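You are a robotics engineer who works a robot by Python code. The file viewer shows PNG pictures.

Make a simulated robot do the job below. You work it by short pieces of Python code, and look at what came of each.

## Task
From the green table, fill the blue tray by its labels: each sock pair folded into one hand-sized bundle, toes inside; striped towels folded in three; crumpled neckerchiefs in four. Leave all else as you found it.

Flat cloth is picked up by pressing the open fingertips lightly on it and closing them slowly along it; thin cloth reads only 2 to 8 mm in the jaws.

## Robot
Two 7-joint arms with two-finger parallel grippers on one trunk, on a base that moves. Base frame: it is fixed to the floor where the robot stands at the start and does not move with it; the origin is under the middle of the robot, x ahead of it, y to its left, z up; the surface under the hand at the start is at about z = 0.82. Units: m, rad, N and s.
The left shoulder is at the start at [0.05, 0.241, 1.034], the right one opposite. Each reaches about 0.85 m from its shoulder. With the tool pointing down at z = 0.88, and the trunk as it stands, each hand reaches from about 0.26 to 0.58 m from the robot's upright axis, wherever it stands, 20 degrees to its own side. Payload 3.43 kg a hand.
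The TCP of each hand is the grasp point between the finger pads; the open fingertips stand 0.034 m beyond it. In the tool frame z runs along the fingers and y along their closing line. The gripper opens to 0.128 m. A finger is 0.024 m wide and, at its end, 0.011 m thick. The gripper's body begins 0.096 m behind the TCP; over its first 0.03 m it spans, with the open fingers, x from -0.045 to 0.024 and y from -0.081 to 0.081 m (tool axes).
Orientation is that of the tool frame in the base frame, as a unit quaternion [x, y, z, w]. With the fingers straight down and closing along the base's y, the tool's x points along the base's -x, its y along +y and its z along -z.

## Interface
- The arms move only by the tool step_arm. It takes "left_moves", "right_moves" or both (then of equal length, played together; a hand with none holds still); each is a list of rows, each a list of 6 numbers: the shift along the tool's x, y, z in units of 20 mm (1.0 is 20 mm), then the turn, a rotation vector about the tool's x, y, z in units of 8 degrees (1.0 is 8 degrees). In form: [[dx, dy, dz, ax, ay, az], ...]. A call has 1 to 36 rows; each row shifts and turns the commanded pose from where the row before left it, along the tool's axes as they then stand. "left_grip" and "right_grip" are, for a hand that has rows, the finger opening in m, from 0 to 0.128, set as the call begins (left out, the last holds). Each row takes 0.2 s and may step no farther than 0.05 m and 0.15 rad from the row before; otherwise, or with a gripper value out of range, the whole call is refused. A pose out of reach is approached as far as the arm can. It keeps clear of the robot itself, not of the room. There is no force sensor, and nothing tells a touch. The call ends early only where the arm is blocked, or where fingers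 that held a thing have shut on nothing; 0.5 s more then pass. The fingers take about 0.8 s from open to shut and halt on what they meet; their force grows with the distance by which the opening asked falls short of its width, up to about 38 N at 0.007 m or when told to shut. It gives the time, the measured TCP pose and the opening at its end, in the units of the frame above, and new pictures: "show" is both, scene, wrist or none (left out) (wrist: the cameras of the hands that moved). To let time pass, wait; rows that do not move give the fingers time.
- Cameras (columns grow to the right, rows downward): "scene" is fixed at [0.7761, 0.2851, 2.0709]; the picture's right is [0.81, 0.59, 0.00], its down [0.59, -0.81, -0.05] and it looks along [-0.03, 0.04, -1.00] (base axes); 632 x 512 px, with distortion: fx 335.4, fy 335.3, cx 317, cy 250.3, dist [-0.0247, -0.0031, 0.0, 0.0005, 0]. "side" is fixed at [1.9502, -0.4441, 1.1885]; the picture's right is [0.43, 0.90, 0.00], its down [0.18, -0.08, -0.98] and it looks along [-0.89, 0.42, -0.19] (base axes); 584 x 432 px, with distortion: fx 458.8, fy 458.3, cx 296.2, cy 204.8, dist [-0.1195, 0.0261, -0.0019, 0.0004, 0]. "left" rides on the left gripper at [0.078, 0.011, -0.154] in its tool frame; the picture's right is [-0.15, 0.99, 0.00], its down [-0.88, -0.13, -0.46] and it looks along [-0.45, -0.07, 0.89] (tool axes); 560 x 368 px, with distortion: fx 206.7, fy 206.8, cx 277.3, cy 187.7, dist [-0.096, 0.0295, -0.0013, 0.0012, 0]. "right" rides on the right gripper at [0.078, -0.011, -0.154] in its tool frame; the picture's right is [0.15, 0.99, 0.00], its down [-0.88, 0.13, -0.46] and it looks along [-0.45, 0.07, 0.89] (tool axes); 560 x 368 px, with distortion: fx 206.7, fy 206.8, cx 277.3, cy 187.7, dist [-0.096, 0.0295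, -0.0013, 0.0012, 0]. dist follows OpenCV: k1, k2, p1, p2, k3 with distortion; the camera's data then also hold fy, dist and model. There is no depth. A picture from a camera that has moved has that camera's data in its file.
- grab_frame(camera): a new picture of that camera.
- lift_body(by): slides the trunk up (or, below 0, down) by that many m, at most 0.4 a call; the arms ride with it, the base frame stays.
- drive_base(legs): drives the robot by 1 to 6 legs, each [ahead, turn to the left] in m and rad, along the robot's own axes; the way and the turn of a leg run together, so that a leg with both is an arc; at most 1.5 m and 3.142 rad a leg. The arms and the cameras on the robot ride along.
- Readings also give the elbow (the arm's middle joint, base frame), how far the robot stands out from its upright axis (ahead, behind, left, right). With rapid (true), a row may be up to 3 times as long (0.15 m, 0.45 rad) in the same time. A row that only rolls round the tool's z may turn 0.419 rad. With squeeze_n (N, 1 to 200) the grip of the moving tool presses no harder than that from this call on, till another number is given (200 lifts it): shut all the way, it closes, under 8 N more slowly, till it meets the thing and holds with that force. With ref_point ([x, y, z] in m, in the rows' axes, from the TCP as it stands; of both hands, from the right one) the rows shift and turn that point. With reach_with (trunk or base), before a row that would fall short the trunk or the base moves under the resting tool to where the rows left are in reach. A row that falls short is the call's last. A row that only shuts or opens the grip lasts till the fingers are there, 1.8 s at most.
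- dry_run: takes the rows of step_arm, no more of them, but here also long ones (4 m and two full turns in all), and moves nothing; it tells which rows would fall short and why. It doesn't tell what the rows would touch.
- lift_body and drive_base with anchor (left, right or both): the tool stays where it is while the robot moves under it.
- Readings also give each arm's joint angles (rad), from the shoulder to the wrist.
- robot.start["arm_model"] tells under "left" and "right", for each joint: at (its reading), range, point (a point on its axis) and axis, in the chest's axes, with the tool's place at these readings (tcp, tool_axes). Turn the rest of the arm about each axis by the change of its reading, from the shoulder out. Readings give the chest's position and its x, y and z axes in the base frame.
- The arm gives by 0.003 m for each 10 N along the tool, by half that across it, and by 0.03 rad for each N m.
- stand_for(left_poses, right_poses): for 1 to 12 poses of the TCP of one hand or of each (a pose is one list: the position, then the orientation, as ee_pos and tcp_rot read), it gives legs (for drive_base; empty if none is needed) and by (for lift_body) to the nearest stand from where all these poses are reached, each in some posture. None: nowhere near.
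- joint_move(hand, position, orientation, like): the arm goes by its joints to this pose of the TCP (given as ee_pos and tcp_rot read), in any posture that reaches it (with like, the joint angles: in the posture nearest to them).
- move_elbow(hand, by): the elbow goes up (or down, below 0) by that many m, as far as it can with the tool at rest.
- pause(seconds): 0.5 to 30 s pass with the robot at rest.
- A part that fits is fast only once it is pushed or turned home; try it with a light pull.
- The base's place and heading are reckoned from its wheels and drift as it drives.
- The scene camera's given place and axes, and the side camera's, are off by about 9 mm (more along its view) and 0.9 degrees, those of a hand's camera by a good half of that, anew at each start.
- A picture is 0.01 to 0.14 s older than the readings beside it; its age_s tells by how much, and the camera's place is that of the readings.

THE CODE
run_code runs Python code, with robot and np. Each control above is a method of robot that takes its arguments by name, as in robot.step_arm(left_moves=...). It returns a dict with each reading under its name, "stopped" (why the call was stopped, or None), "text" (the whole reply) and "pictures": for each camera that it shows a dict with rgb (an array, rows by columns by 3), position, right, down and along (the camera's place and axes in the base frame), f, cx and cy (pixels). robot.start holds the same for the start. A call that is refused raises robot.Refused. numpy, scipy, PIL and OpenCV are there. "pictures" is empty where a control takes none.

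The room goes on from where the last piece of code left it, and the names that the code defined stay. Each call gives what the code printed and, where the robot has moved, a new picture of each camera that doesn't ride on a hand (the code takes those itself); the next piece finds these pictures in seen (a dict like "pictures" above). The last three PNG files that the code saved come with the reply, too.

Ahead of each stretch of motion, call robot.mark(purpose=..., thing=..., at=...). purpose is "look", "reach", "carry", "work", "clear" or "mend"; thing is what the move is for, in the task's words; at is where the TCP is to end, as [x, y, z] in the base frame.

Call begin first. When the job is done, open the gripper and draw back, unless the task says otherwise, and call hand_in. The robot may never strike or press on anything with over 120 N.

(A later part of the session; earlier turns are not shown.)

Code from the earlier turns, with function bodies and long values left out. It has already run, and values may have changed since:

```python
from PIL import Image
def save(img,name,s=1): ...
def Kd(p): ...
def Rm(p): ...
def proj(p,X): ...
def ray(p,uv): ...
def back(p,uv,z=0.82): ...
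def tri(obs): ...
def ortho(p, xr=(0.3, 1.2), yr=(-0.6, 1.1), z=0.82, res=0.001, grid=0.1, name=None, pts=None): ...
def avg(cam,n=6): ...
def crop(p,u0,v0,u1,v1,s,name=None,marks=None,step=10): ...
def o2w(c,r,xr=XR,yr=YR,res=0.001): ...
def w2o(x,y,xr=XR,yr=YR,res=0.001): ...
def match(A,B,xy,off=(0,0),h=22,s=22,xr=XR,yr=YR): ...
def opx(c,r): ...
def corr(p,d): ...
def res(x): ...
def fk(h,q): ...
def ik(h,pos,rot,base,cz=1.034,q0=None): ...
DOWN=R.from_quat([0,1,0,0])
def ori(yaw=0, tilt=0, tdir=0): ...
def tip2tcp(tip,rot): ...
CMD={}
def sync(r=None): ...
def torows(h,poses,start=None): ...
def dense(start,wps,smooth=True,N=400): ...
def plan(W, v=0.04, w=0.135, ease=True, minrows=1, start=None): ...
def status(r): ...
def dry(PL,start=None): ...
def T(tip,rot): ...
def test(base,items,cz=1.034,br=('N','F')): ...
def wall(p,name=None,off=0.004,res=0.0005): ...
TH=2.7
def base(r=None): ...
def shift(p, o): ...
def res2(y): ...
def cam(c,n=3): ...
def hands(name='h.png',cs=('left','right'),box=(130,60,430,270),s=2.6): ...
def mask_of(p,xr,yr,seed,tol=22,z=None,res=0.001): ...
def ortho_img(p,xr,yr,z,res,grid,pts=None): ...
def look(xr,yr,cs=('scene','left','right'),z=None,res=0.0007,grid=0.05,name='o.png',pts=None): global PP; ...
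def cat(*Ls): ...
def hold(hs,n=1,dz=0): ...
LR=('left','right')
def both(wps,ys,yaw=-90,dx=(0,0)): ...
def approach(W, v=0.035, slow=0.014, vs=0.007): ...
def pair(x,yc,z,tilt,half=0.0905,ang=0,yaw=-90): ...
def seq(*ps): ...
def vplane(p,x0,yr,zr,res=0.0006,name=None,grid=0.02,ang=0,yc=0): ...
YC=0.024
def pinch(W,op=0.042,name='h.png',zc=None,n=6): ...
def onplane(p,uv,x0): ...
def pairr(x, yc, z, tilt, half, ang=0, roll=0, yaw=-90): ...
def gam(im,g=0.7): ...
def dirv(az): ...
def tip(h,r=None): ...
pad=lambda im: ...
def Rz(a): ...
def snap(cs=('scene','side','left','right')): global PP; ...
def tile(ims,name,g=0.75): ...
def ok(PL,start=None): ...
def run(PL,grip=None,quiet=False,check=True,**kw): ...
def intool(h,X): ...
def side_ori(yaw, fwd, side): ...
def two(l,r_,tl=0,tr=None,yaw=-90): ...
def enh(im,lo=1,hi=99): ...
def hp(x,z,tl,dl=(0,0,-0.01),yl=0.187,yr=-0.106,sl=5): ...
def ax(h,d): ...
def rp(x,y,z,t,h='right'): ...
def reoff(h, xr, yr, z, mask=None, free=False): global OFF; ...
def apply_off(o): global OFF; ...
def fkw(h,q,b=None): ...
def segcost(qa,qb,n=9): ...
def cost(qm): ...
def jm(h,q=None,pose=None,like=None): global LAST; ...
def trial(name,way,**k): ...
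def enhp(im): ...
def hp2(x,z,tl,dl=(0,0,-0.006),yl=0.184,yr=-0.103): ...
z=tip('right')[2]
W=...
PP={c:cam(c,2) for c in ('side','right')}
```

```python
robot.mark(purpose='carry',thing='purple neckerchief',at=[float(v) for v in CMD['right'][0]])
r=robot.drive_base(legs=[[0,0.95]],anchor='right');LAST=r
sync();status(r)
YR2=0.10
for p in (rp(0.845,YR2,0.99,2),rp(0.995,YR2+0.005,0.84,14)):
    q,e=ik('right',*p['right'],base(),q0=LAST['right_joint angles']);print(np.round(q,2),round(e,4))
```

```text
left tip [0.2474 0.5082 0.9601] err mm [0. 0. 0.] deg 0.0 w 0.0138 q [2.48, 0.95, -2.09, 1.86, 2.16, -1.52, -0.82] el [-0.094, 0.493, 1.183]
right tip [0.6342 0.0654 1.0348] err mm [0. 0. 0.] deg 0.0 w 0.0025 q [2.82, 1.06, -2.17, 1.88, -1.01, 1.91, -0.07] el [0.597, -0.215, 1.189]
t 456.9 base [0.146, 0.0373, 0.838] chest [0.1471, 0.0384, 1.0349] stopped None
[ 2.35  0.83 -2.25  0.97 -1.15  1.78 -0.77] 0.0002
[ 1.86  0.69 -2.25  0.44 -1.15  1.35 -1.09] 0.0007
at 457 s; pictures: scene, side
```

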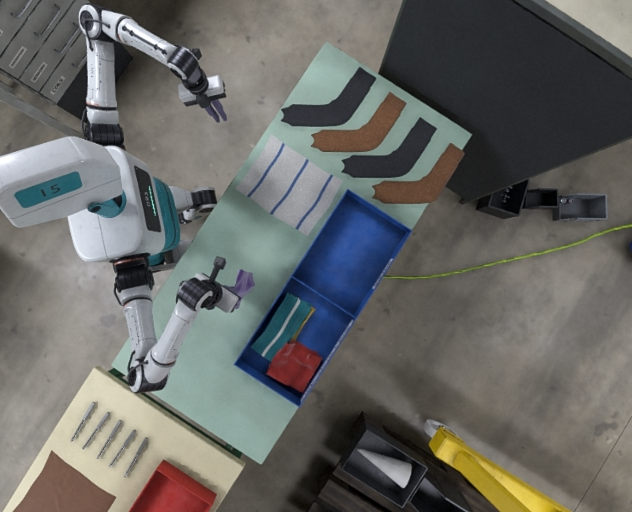

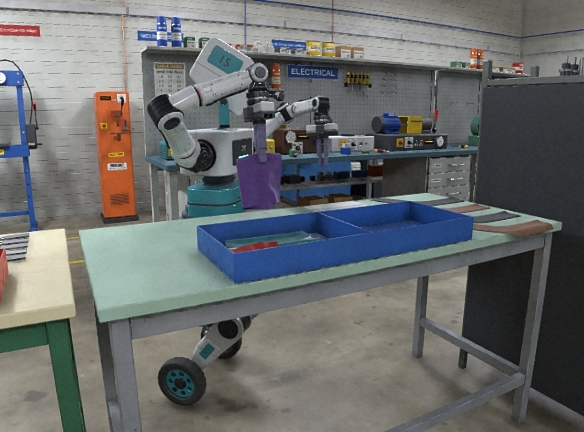

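```python
print(r['stopped']);print(r['text'][-600:])
robot.mark(purpose='carry',thing='purple neckerchief',at=[0.83,YR2,1.03])
W=seq(rp(0.74,0.085,1.04,5),rp(0.81,YR2,1.025,3),rp(0.83,YR2,0.997,2))
r=run(plan(W,v=0.02,w=0.1))
PP={c:cam(c,2) for c in ('scene','side','right')}
tile([crop(PP['right'],190,30,350,240,4.5),crop(PP['side'],255,150,355,250,7.5)],'a.png',0.55)
Image.fromarray(np.hstack([ortho_img(PP[c],(0.70,1.08),(-0.15,0.35),0.888,0.0007,0.05,None) for c in ('scene','right')])).save('b.png')
```

```text
None
width: 0.0138
left_joint angles: [2.485, 0.951, -2.094, 1.864, 2.162, -1.515, -0.815]
left_elbow: [-0.094, 0.493, 1.183]
right_ee_pos: [0.6302, 0.0652, 1.0686]
right_tcp_rot: [0.685, 0.726, 0.043, 0.041]
right_width: 0.0025
right_joint angles: [2.82, 1.061, -2.166, 1.885, -1.009, 1.913, -0.066]
right_elbow: [0.597, -0.215, 1.189]
trunk travel left (down, up): [-0.206, 0.195]
robot x, y, heading: [0.146, 0.0373, 0.838]
stands out: [0.47, 0.28, 0.56, 0.58]
chest position: [0.1471, 0.0384, 1.0349]
chest axes: [[0.6692, 0.7431, -0.0001], [-0.7431, 0.6692, 0.0], [0.0, 0.0001, 1.0]]
cut short: leg 1
left tip [0.2474 0.5081 0.9602] err mm [-0.1 -0.1  0.1] deg 0.2 w 0.0138 q [2.48, 0.95, -2.09, 1.86, 2.16, -1.51, -0.82] el [-0.094, 0.493, 1.183]
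right tip [0.8296 0.1003 0.997 ] err mm [-0.5  0.5  0. ] deg 0.3 w 0.0025 q [2.35, 0.87, -2.16, 1.05, -1.21, 1.82, -0.7] el [0.634, -0.118, 1.178]
t 460.5 base [0.146, 0.0373, 0.838] chest [0.147, 0.0383, 1.0352] stopped None
at 461 s; pictures: scene, side, a.png, b.png
```

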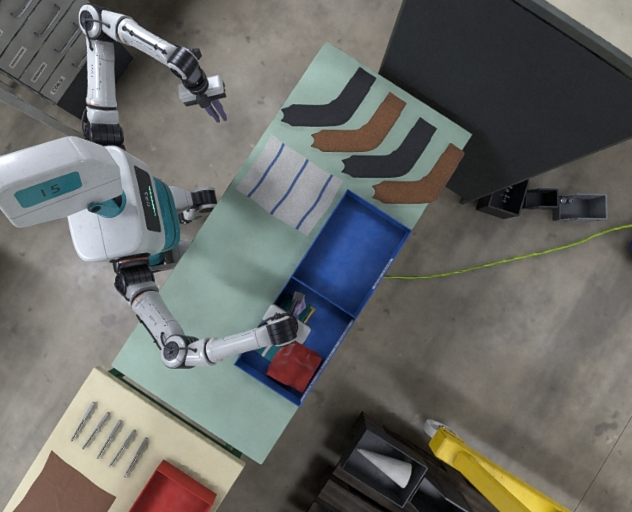

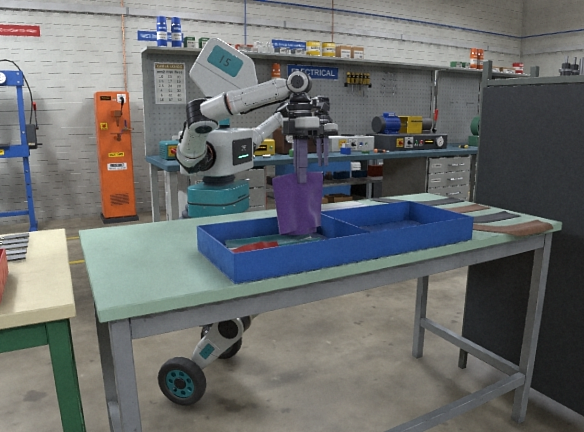

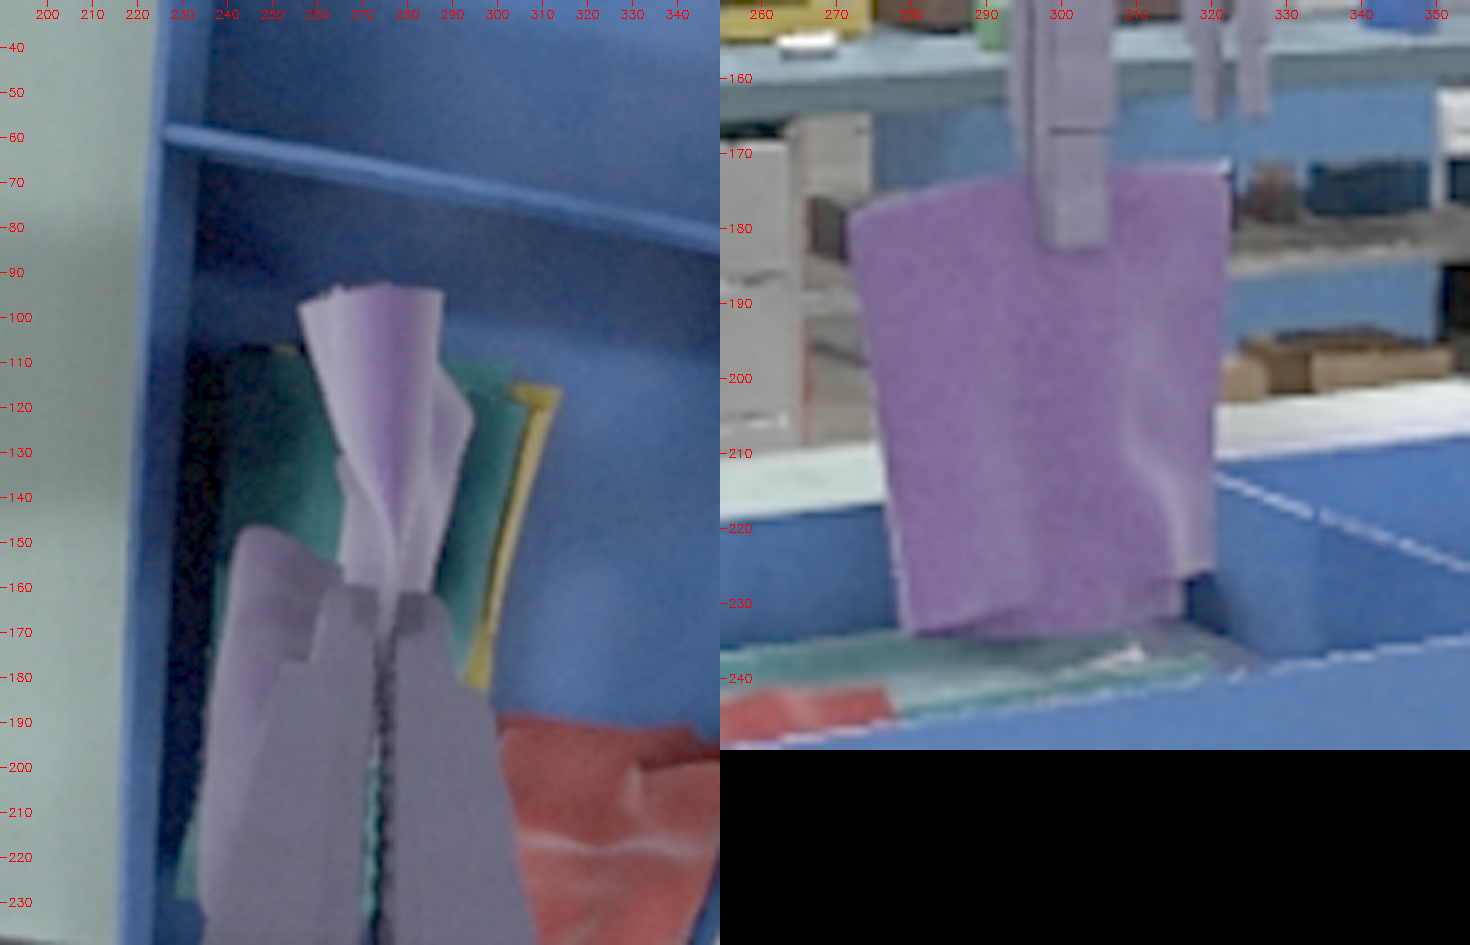

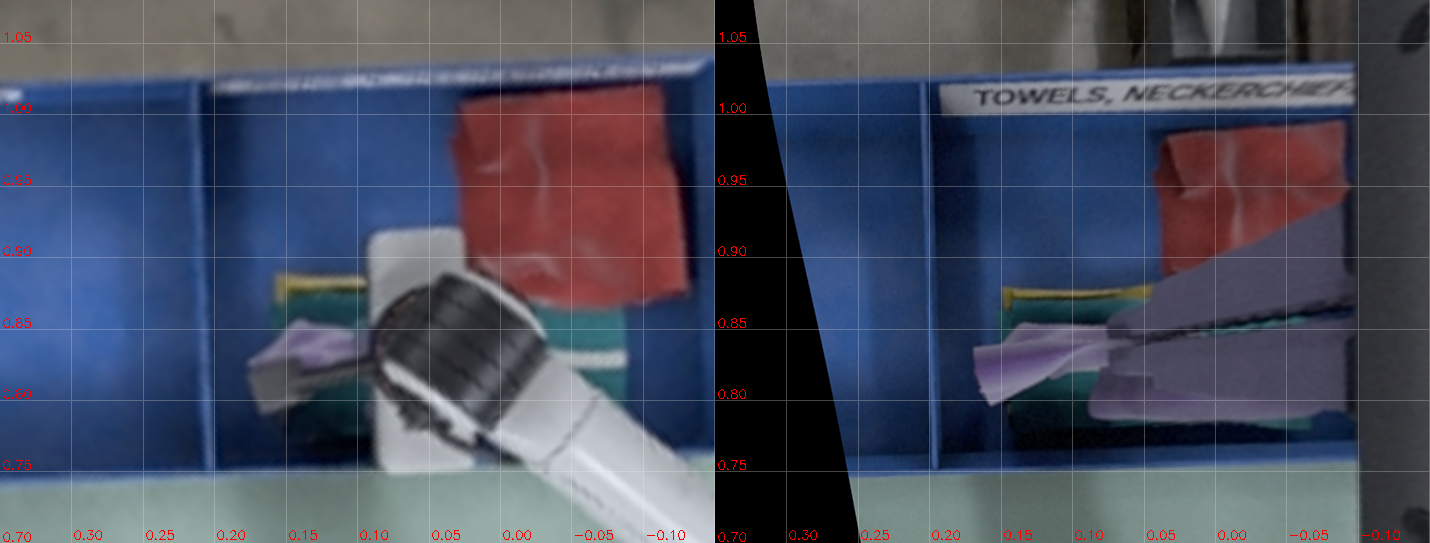

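```python
robot.mark(purpose='carry',thing='purple neckerchief',at=[0.978,0.11,0.873])
W=seq(rp(0.839,0.102,0.984,2),rp(0.862,0.104,0.972,4),rp(0.892,0.106,0.951,7),rp(0.931,0.108,0.911,11),rp(0.968,0.109,0.865,14),rp(0.987,0.110,0.84,15))
PL=plan(W,v=0.016,w=0.1);ok(PL)
r=run(PL)
im0=crop(cam('right',3),140,40,330,240,4)
tile([im0],'a.png',0.55)
```

```text
left tip [0.2475 0.5082 0.9601] err mm [0. 0. 0.] deg 0.2 w 0.0138 q [2.48, 0.95, -2.09, 1.87, 2.16, -1.51, -0.82] el [-0.094, 0.493, 1.183]
right tip [0.9867 0.1112 0.8397] err mm [-0.2  1.2 -0.2] deg 0.3 w 0.0025 q [1.88, 0.76, -2.14, 0.61, -1.3, 1.34, -0.98] el [0.662, -0.052, 1.096]
t 464.4 base [0.146, 0.0373, 0.838] chest [0.1471, 0.0384, 1.0352] stopped None
at 464 s; pictures: scene, side, a.png
```

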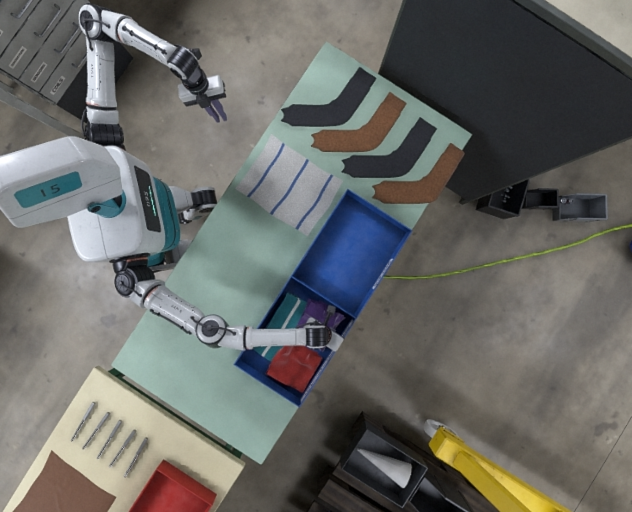

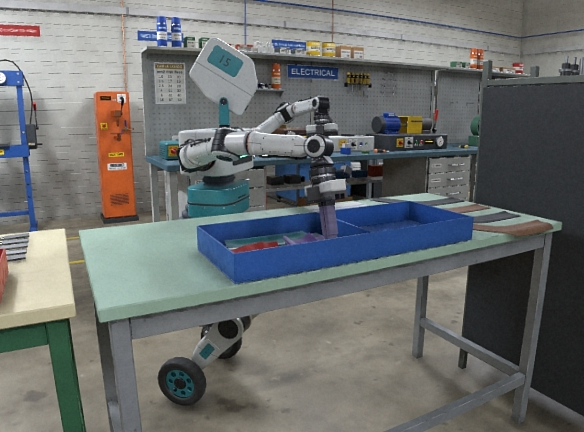

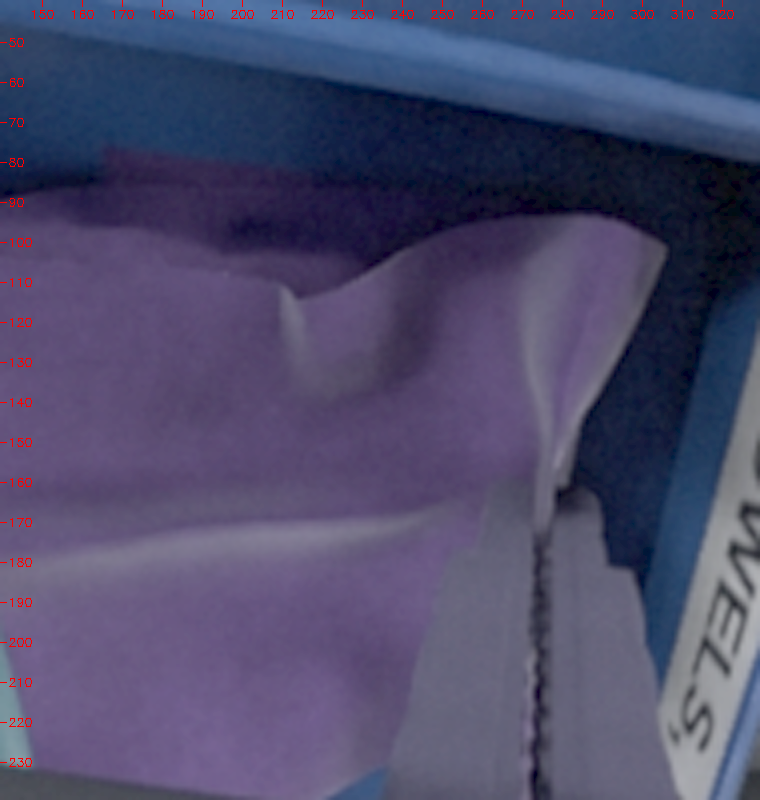

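```python
pr=cam('right',8)
tile([crop(pr,90,50,320,245,5)],'a.png',0.45)
Image.fromarray(gam(np.hstack([ortho_img(p,(0.76,1.06),(-0.03,0.25),0.84,0.0005,0.05,None) for p in (cam('scene',4),pr)]),0.6)).save('b.png')
```

```text
at 464 s; pictures: a.png, b.png
```

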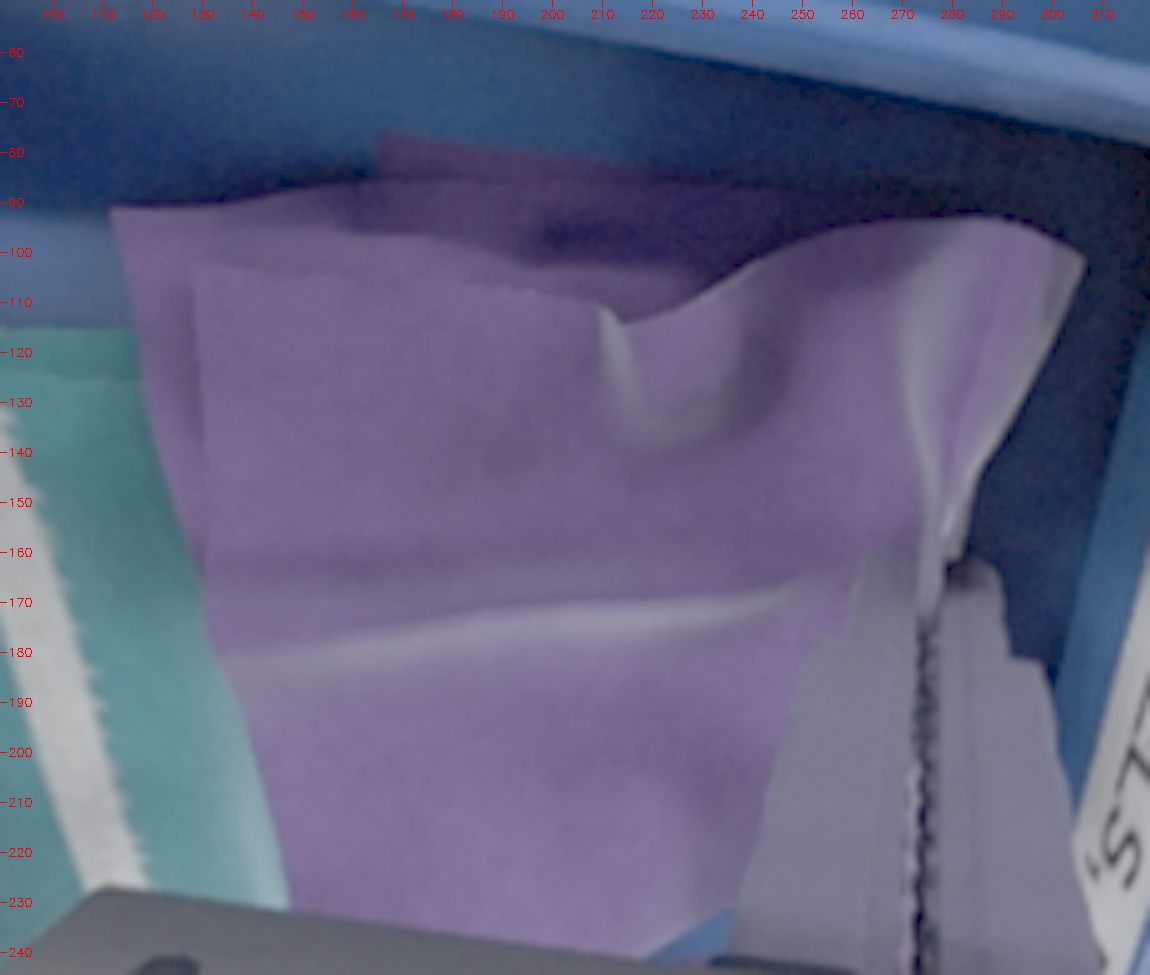

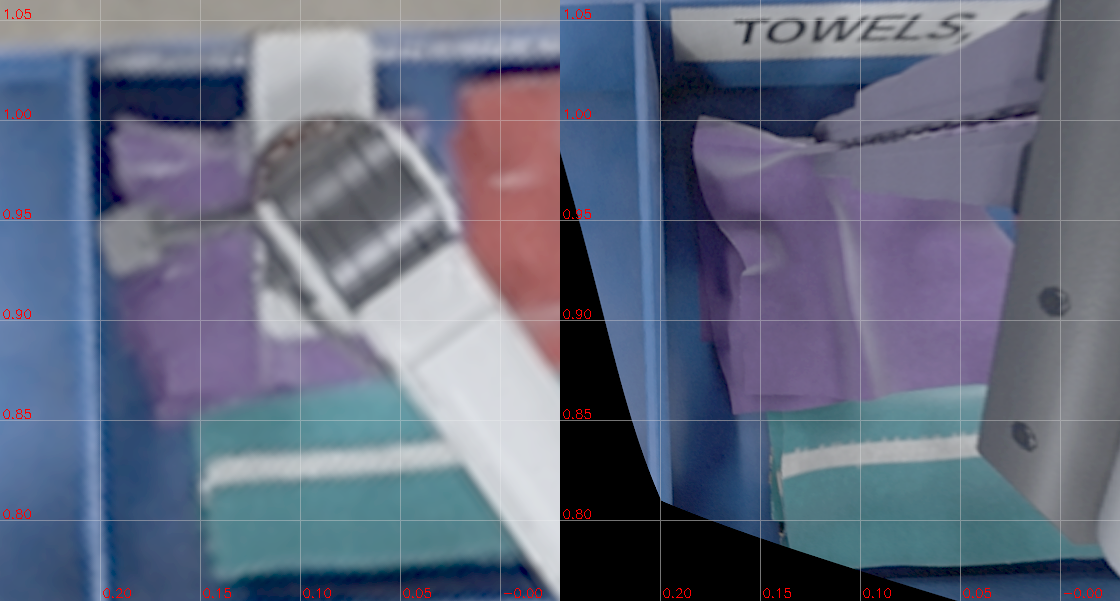

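```python
robot.mark(purpose='clear',thing='purple neckerchief',at=[0.96,0.08,0.96])
r=run(hold(['right'],2),grip={'right':0.034},squeeze_n=200,quiet=True)
r=run(plan(seq(rp(0.99,0.110,0.86,15),rp(0.985,0.108,0.89,16),rp(0.96,0.06,0.94,16)),v=0.016))
pr=cam('right',6)
tile([crop(pr,170,30,360,245,5)],'a.png',0.45)
Image.fromarray(gam(np.hstack([ortho_img(p,(0.74,1.06),(-0.18,0.25),0.838,0.0006,0.05,None) for p in (cam('scene',4),pr)]),0.6)).save('b.png')
```

```text
left tip [0.2473 0.5081 0.9601] err mm [-0.1 -0.1  0. ] deg 0.0 w 0.0138 q [2.48, 0.95, -2.09, 1.86, 2.16, -1.51, -0.82] el [-0.094, 0.493, 1.183]
right tip [0.9599 0.0606 0.9397] err mm [-0.1  0.5 -0.3] deg 0.2 w 0.0345 q [2.19, 0.93, -2.16, 0.88, -1.42, 1.52, -0.92] el [0.65, -0.12, 1.142]
t 472.0 base [0.146, 0.0373, 0.838] chest [0.1471, 0.0383, 1.0352] stopped None
at 472 s; pictures: scene, side, a.png, b.png
```

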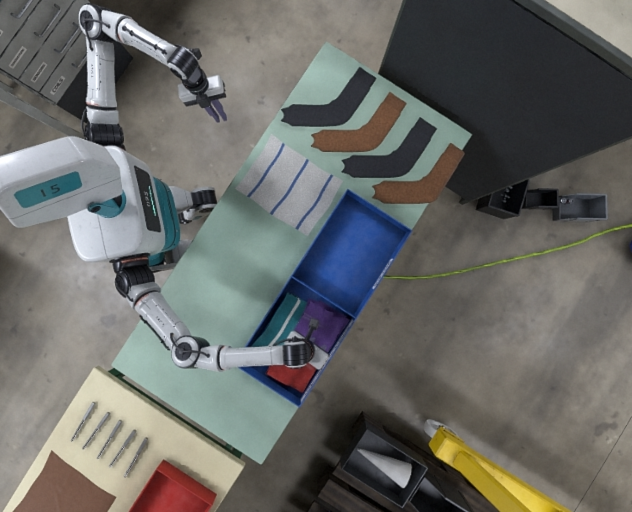

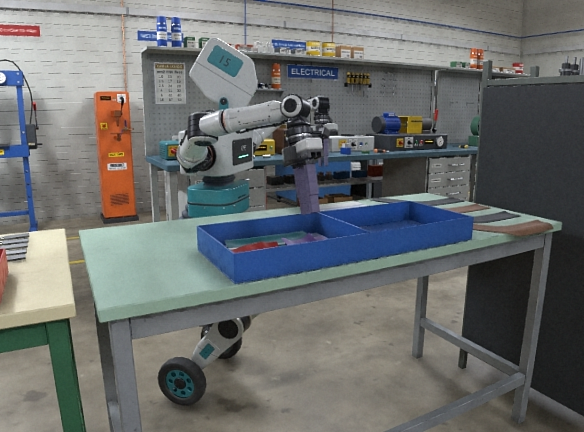

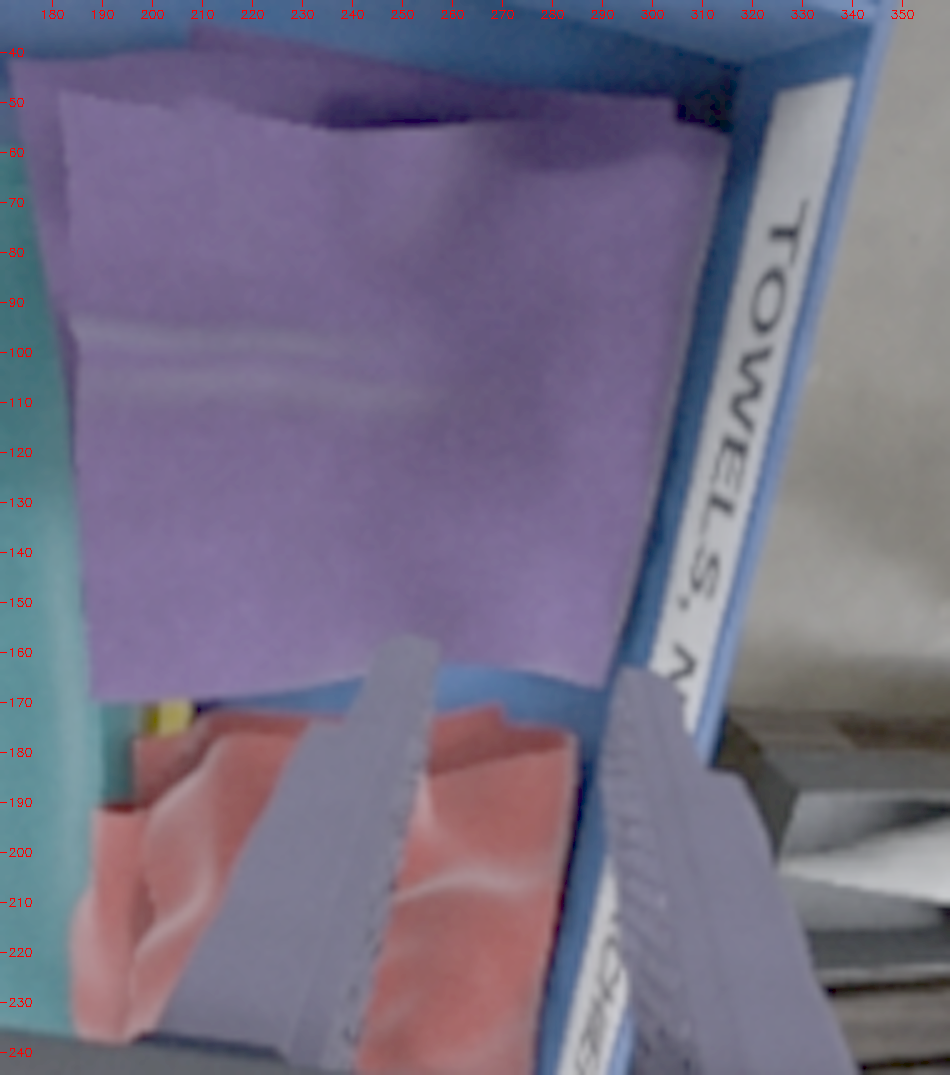

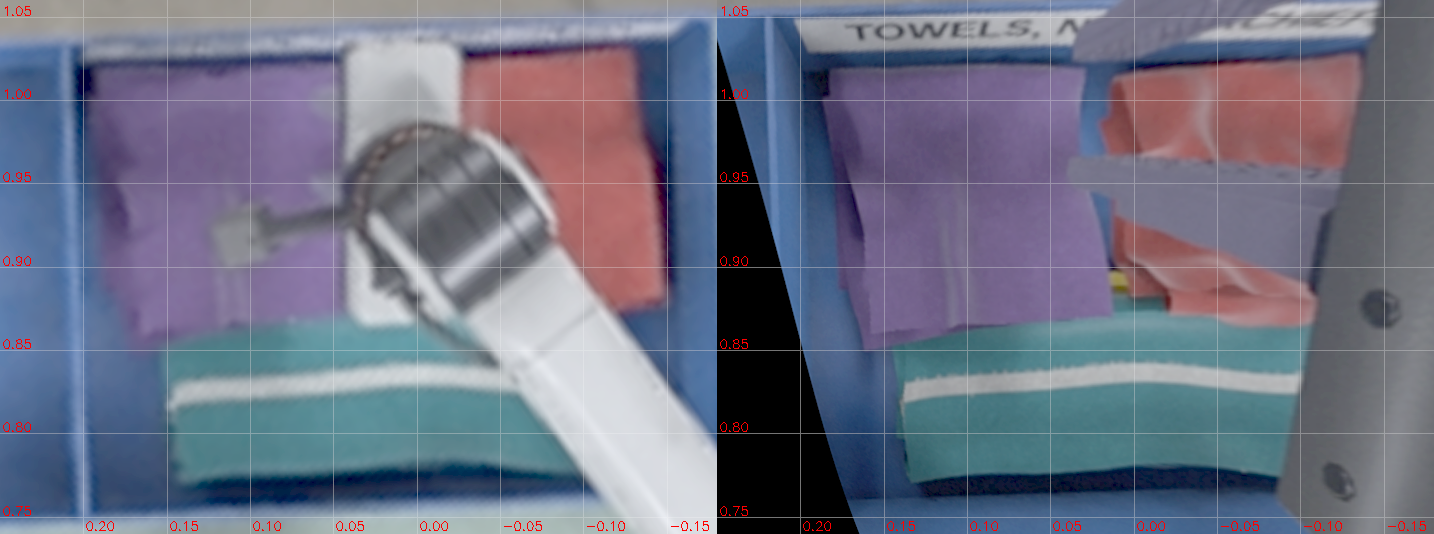

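```python
import inspect
status(LAST)
```

```text
left tip [0.2473 0.5081 0.9601] err mm [-0.1 -0.1  0. ] deg 0.0 w 0.0138 q [2.48, 0.95, -2.09, 1.86, 2.16, -1.51, -0.82] el [-0.094, 0.493, 1.183]
right tip [0.9599 0.0606 0.9397] err mm [-0.1  0.5 -0.3] deg 0.2 w 0.0345 q [2.19, 0.93, -2.16, 0.88, -1.42, 1.52, -0.92] el [0.65, -0.12, 1.142]
t 472.0 base [0.146, 0.0373, 0.838] chest [0.1471, 0.0383, 1.0352] stopped None
at 472 s; pictures: none, as the robot has not moved
```

```python
PP={c:cam(c) for c in ('scene','side','left','right')}
Image.fromarray(ortho_img(PP['scene'],(0.1,1.15),(-0.3,1.15),0.82,0.001,0.1)).save('a.png')
tile([PP['side']['rgb'],PP['left']['rgb']],'b.png')
```

```text
at 472 s; pictures: a.png, b.png
```

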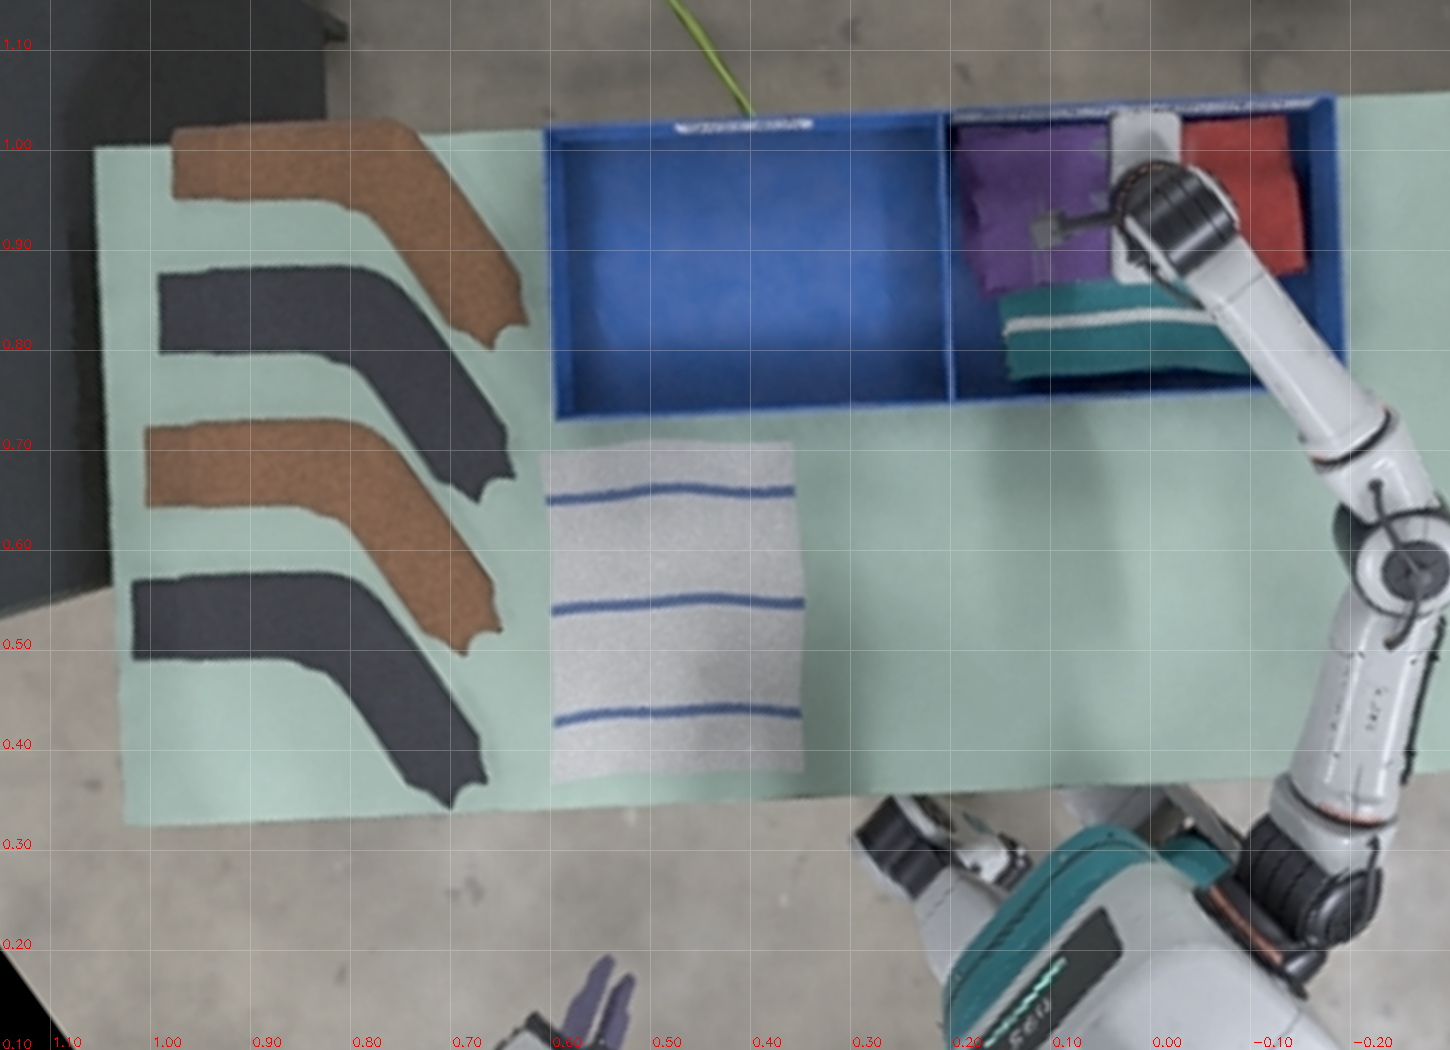

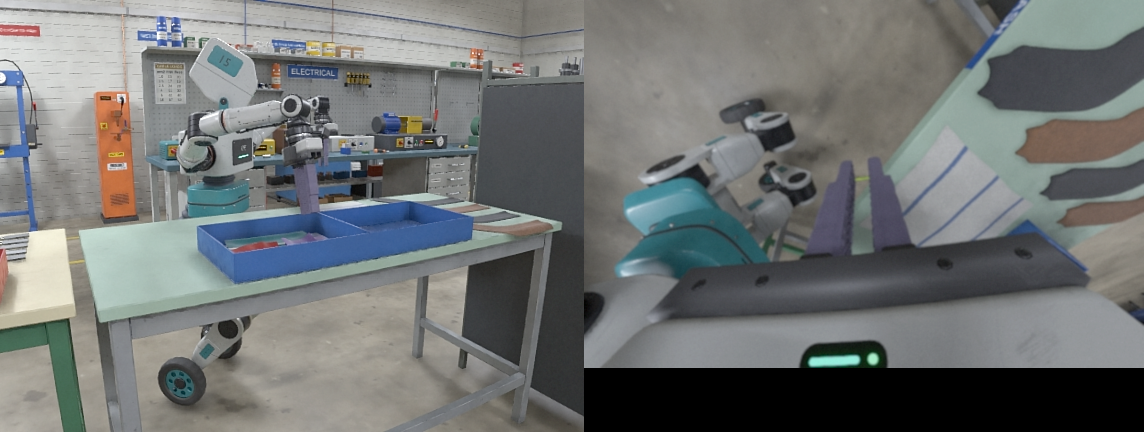

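```python
Image.fromarray(ortho_img(PP['scene'],(0.33,0.75),(0.30,0.66),0.822,0.0004,0.05)).save('a.png')
def yawof(h):
    M=(CMD[h][1]*DOWN.inv());return np.round(M.as_euler('zyx',degrees=True),1)
print(yawof('left'),yawof('right'))
for th in (0.838,0.7,0.62,0.55):
    b=(base()[0],base()[1],th);o=[]
    for h,y in (('left',0.565),('right',0.389)):
        for z in (0.82,1.13):
            q,e=ik(h,*T((0.483,y,z),ori(-90)),b,q0=LAST[h+'_joint angles']);o.append((h[0],z,round(e,3),np.round(q[3],2)))
    print(th,o)
```

```text
[-45.2  -9.5  -2.5] [-87.2 -16.    0.8]
0.838 [('l', 0.82, np.float64(0.0), np.float64(0.71)), ('l', 1.13, np.float64(0.533), np.float64(0.13)), ('r', 0.82, np.float64(0.0), np.float64(1.39)), ('r', 1.13, np.float64(0.058), np.float64(0.44))]
0.7 [('l', 0.82, np.float64(0.0), np.float64(1.02)), ('l', 1.13, np.float64(0.343), np.float64(0.18)), ('r', 0.82, np.float64(0.0), np.float64(1.2)), ('r', 1.13, np.float64(0.206), np.float64(0.29))]
0.62 [('l', 0.82, np.float64(0.0), np.float64(1.16)), ('l', 1.13, np.float64(0.244), np.float64(0.28)), ('r', 0.82, np.float64(0.0), np.float64(1.08)), ('r', 1.13, np.float64(0.31), np.float64(0.31))]
0.55 [('l', 0.82, np.float64(0.0), np.float64(1.26)), ('l', 1.13, np.float64(0.171), np.float64(0.38)), ('r', 0.82, np.float64(0.0), np.float64(0.97)), ('r', 1.13, np.float64(0.414), np.float64(0.38))]
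at 472 s; pictures: a.png
```

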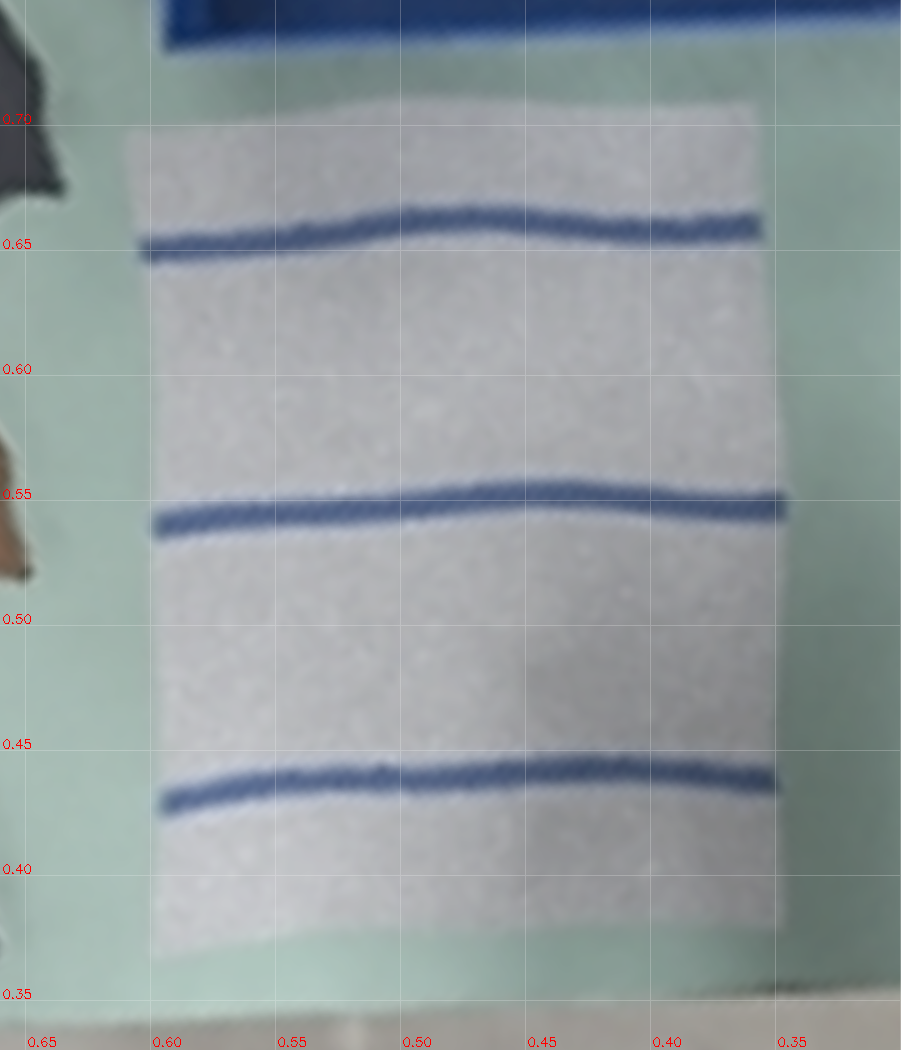

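```python
robot.mark(purpose='reach',thing='white striped towel',at=[0.487,0.474,0.93])
LAST=robot.drive_base(legs=[[0,-0.218]]);sync();status(LAST)
W={'left':[T((0.483,0.556,0.89),ori(-90+2))],
   'right':[T((0.492,0.381,0.89),ori(-90+2))]}
W['left']=[T((0.43,0.53,0.955),ori(-80,3,0))]+W['left']
W['right']=[T((0.60,0.26,0.975),ori(-95,6,20))]+W['right']
PL=plan(W,v=0.045)
dry(PL);print(len(PL['left']))
for h in LR:
    q=LAST[h+'_joint angles'];o=[]
    for p,r in PL[h][::3]:
        q,e=ik(h,p,r,base(),q0=q);o.append(round(e,3))
    print(h,o,np.round(q,2))
```

```text
left tip [0.3435 0.4771 0.9602] err mm [0. 0. 0.] deg 0.0 w 0.0138 q [2.48, 0.95, -2.09, 1.86, 2.16, -1.52, -0.82] el [0.006, 0.533, 1.183]
right tip [ 0.9464 -0.1093  0.9401] err mm [0. 0. 0.] deg 0.0 w 0.0345 q [2.19, 0.93, -2.16, 0.88, -1.42, 1.52, -0.92] el [0.605, -0.221, 1.142]
t 473.4 base [0.1477, 0.0355, 0.626] chest [0.1472, 0.0382, 1.0352] stopped None
every row is in reach
17
left [np.float64(0.0), np.float64(0.0), np.float64(0.0), np.float64(0.0), np.float64(0.0), np.float64(0.0)] [ 2.08  0.47 -2.06  1.14  2.08 -1.55 -1.6 ]
right [np.float64(0.0), np.float64(0.0), np.float64(0.0), np.float64(0.0), np.float64(0.0), np.float64(0.0)] [ 2.08 -0.08 -1.89  1.1  -0.97  1.51  0.11]
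at 473 s; pictures: scene, side
```

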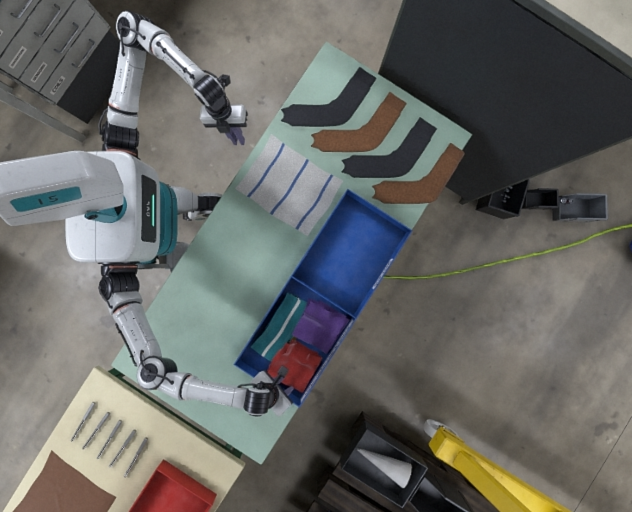

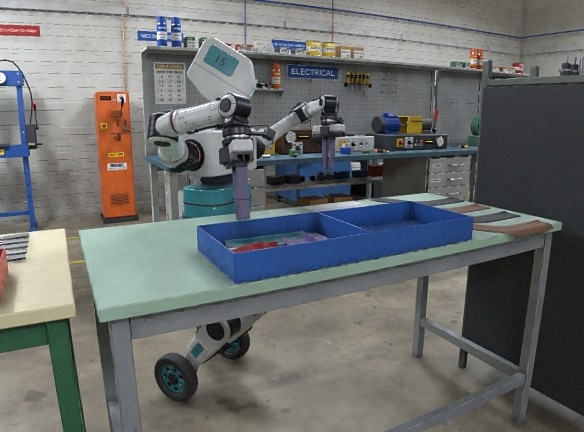

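```python
r=run(PL,grip={'left':0.044,'right':0.044},squeeze_n=200)
look((0.33,0.75),(0.30,0.66),z=0.822,res=0.0007)
```

```text
left tip [0.4838 0.5556 0.8901] err mm [ 0.7 -0.4  0.1] deg 0.3 w 0.0437 q [2.04, 0.46, -2.04, 1.1, 2.05, -1.55, -1.62] el [0.185, 0.513, 1.156]
right tip [0.4926 0.3812 0.8895] err mm [ 0.6  0.2 -0.5] deg 0.2 w 0.0445 q [2.03, -0.13, -1.87, 1.04, -1.0, 1.52, 0.11] el [0.518, 0.082, 1.164]
t 477.3 base [0.1477, 0.0355, 0.626] chest [0.1471, 0.0382, 1.0344] stopped None
at 477 s; pictures: scene, side, o.png
```

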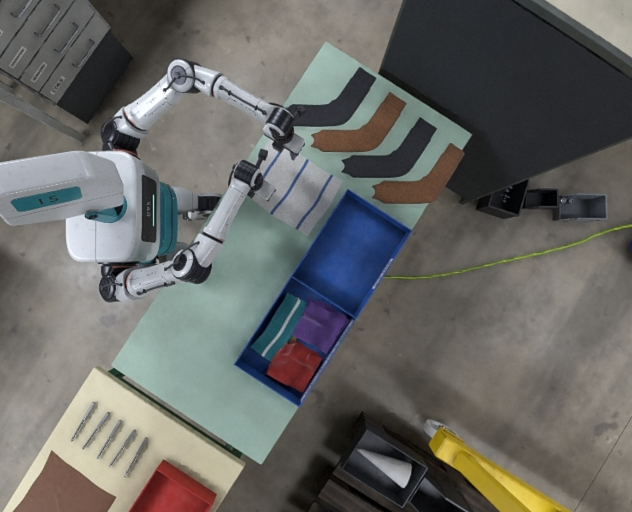

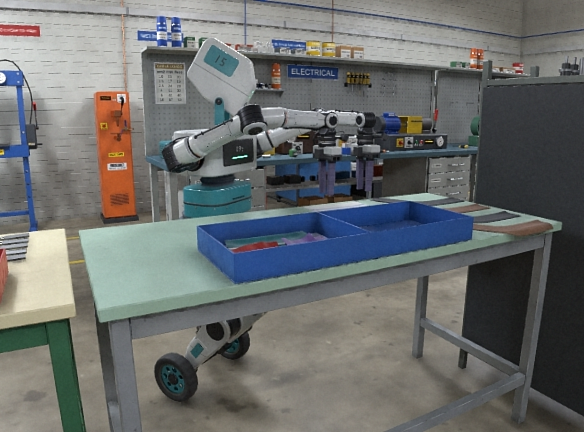

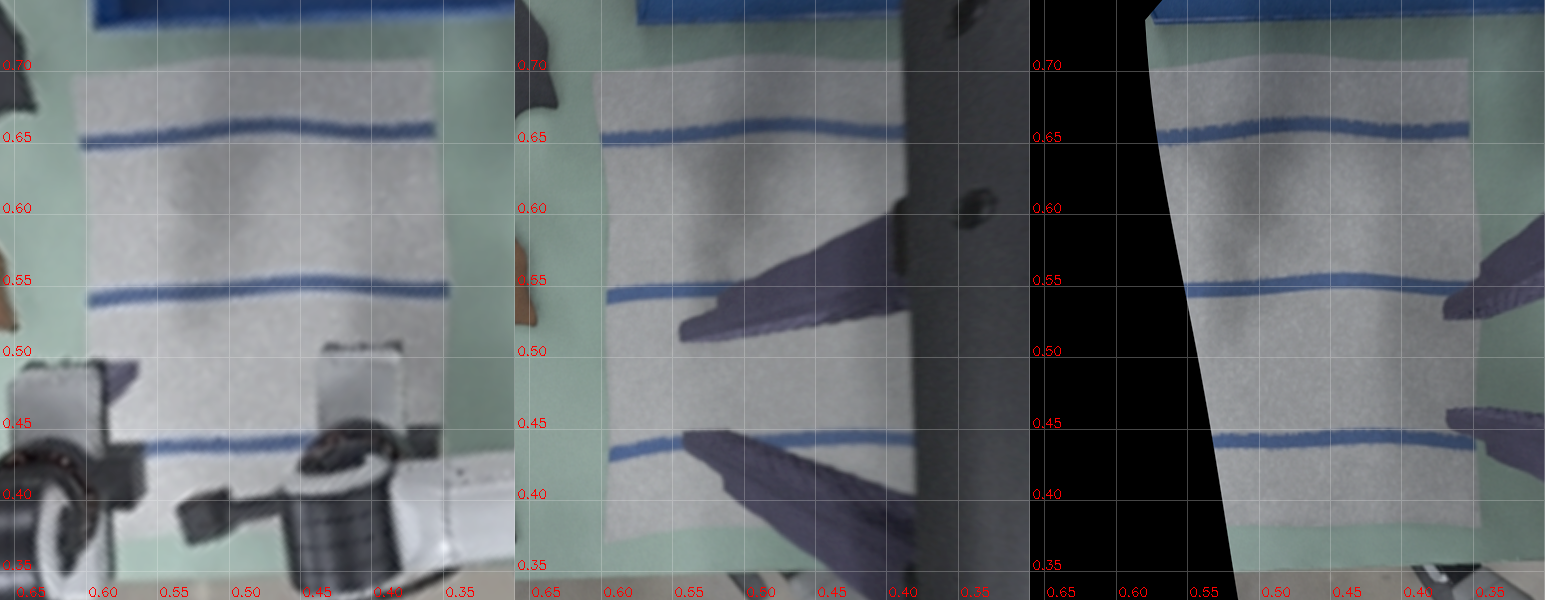

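```python
robot.mark(purpose='reach',thing='white striped towel',at=[0.4885,0.4715,0.852])
W={'left':[T((0.4855,0.5595,0.818),ori(-90+1.7))],'right':[T((0.4905,0.3835,0.818),ori(-90+1.7))]}
r=pinch(W,op=0.044,zc=None)
hands()
```

```text
left tip [0.4856 0.56   0.8215] err mm [0.  0.5 3.5] deg 0.4 w 0.0437 q [1.94, 0.47, -2.09, 1.15, 2.01, -1.41, -1.61] el [0.19, 0.522, 1.129]
right tip [0.4913 0.3835 0.8213] err mm [ 0.8 -0.1  3.3] deg 0.3 w 0.0445 q [1.93, -0.13, -1.93, 1.11, -1.07, 1.39, 0.15] el [0.529, 0.088, 1.135]
t 478.8 base [0.1477, 0.0356, 0.626] chest [0.1465, 0.0377, 1.0354] stopped None
left tip [0.4862 0.5587 0.8216] err mm [ 0.5 -0.9  3.6] deg 0.4 w 0.0022 q [1.94, 0.48, -2.08, 1.16, 2.01, -1.41, -1.6] el [0.189, 0.522, 1.129]
right tip [0.4918 0.385  0.8218] err mm [1.1 1.2 3.8] deg 0.7 w 0.0025 q [1.94, -0.13, -1.95, 1.11, -1.05, 1.37, 0.16] el [0.527, 0.089, 1.138]
t 482.0 base [0.1477, 0.0356, 0.626] chest [0.1465, 0.0377, 1.0355] stopped None
at 482 s; pictures: scene, side, h.png
```

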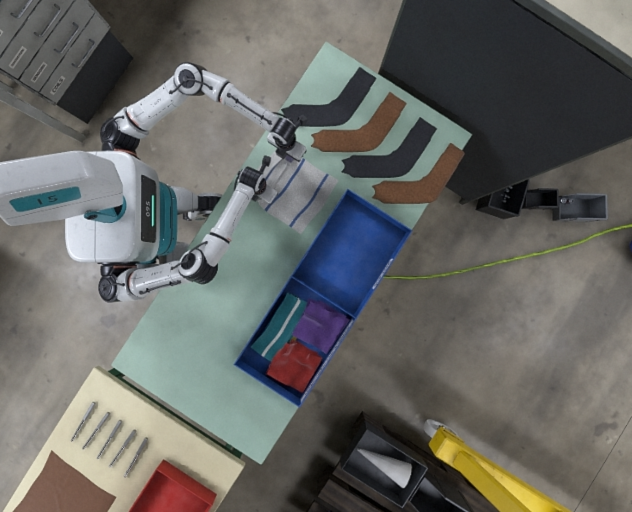

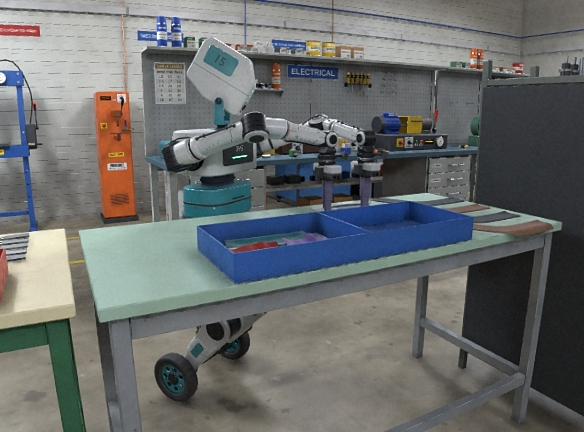

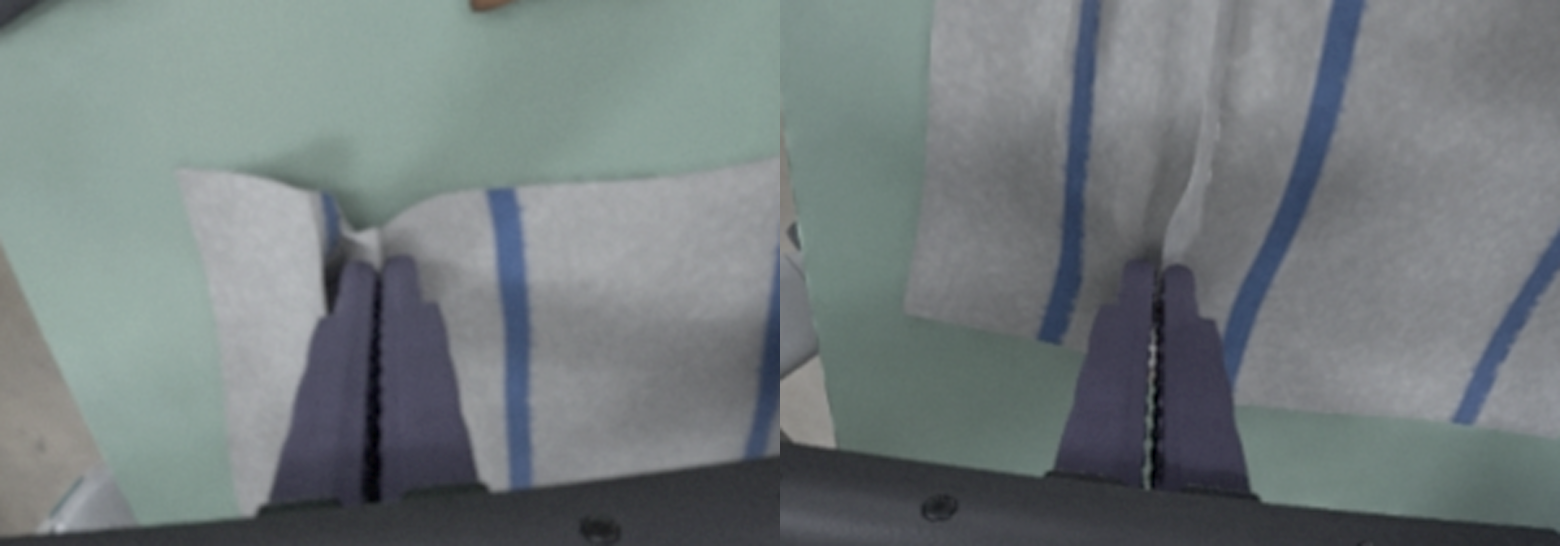

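```python
HF=0.088
def chain(L): return {h:[a[h] for a in L] for h in L[0]}
def chk(PL,b=None,q0=None,step=2):
    for h in PL:
        q=np.array(LAST[h+'_joint angles'] if q0 is None else q0[h]);o=[];el=[]
        for p,r in PL[h][::step]+[PL[h][-1]]:
            q,e=ik(h,p,r,b or base(),q0=q);o.append(round(float(e),3));el.append(round(float(q[3]),2))
        print(h,'err',max(o),'elbow',el,'q',np.round(q,2))
W=chain([pair(0.490,0.469,0.865,2,HF,2),pair(0.508,0.452,0.955,14,HF,4),pair(0.545,0.41,1.05,27,HF,12),pair(0.615,0.322,1.135,40,HF,35.4)])
PL=plan(W,v=0.025,w=0.09);print(len(PL['left']));chk(PL);dry(PL)
for x,z,t in ((0.74,1.135,44),(0.777,1.12,44),(0.777,1.051,30),(0.89,0.94,36),(0.808,0.87,20)):
    P_=pair(x,YC,z,t,HF,TH);print(x,z,t,[ (round(float(ik(h,*P_[h],(0.147,0.038,0.055),q0=LAST[h+'_joint angles'])[1]),3), round(float(ik(h,*P_[h],(0.147,0.038,0.055),q0=LAST[h+'_joint angles'])[0][3]),2)) for h in LR])
```

```text
18
left err 0.0 elbow [1.15, 1.18, 1.25, 1.31, 1.36, 1.41, 1.45, 1.46, 1.43, 1.42] q [ 2.59  0.24 -1.94  1.42  1.94 -1.33 -0.49]
right err 0.0 elbow [1.11, 1.1, 1.13, 1.16, 1.22, 1.29, 1.41, 1.5, 1.56, 1.58] q [ 2.51  0.51 -1.82  1.58 -1.36  1.45 -0.54]
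every row is in reach
0.74 1.135 44 [(0.0, 1.34), (0.0, 1.5)]
0.777 1.12 44 [(0.0, 1.23), (0.0, 1.4)]
0.777 1.051 30 [(0.0, 1.05), (0.0, 1.24)]
0.89 0.94 36 [(0.0, 0.72), (0.0, 1.0)]
0.808 0.87 20 [(0.0, 0.93), (0.0, 1.15)]
at 482 s; pictures: scene, side
```

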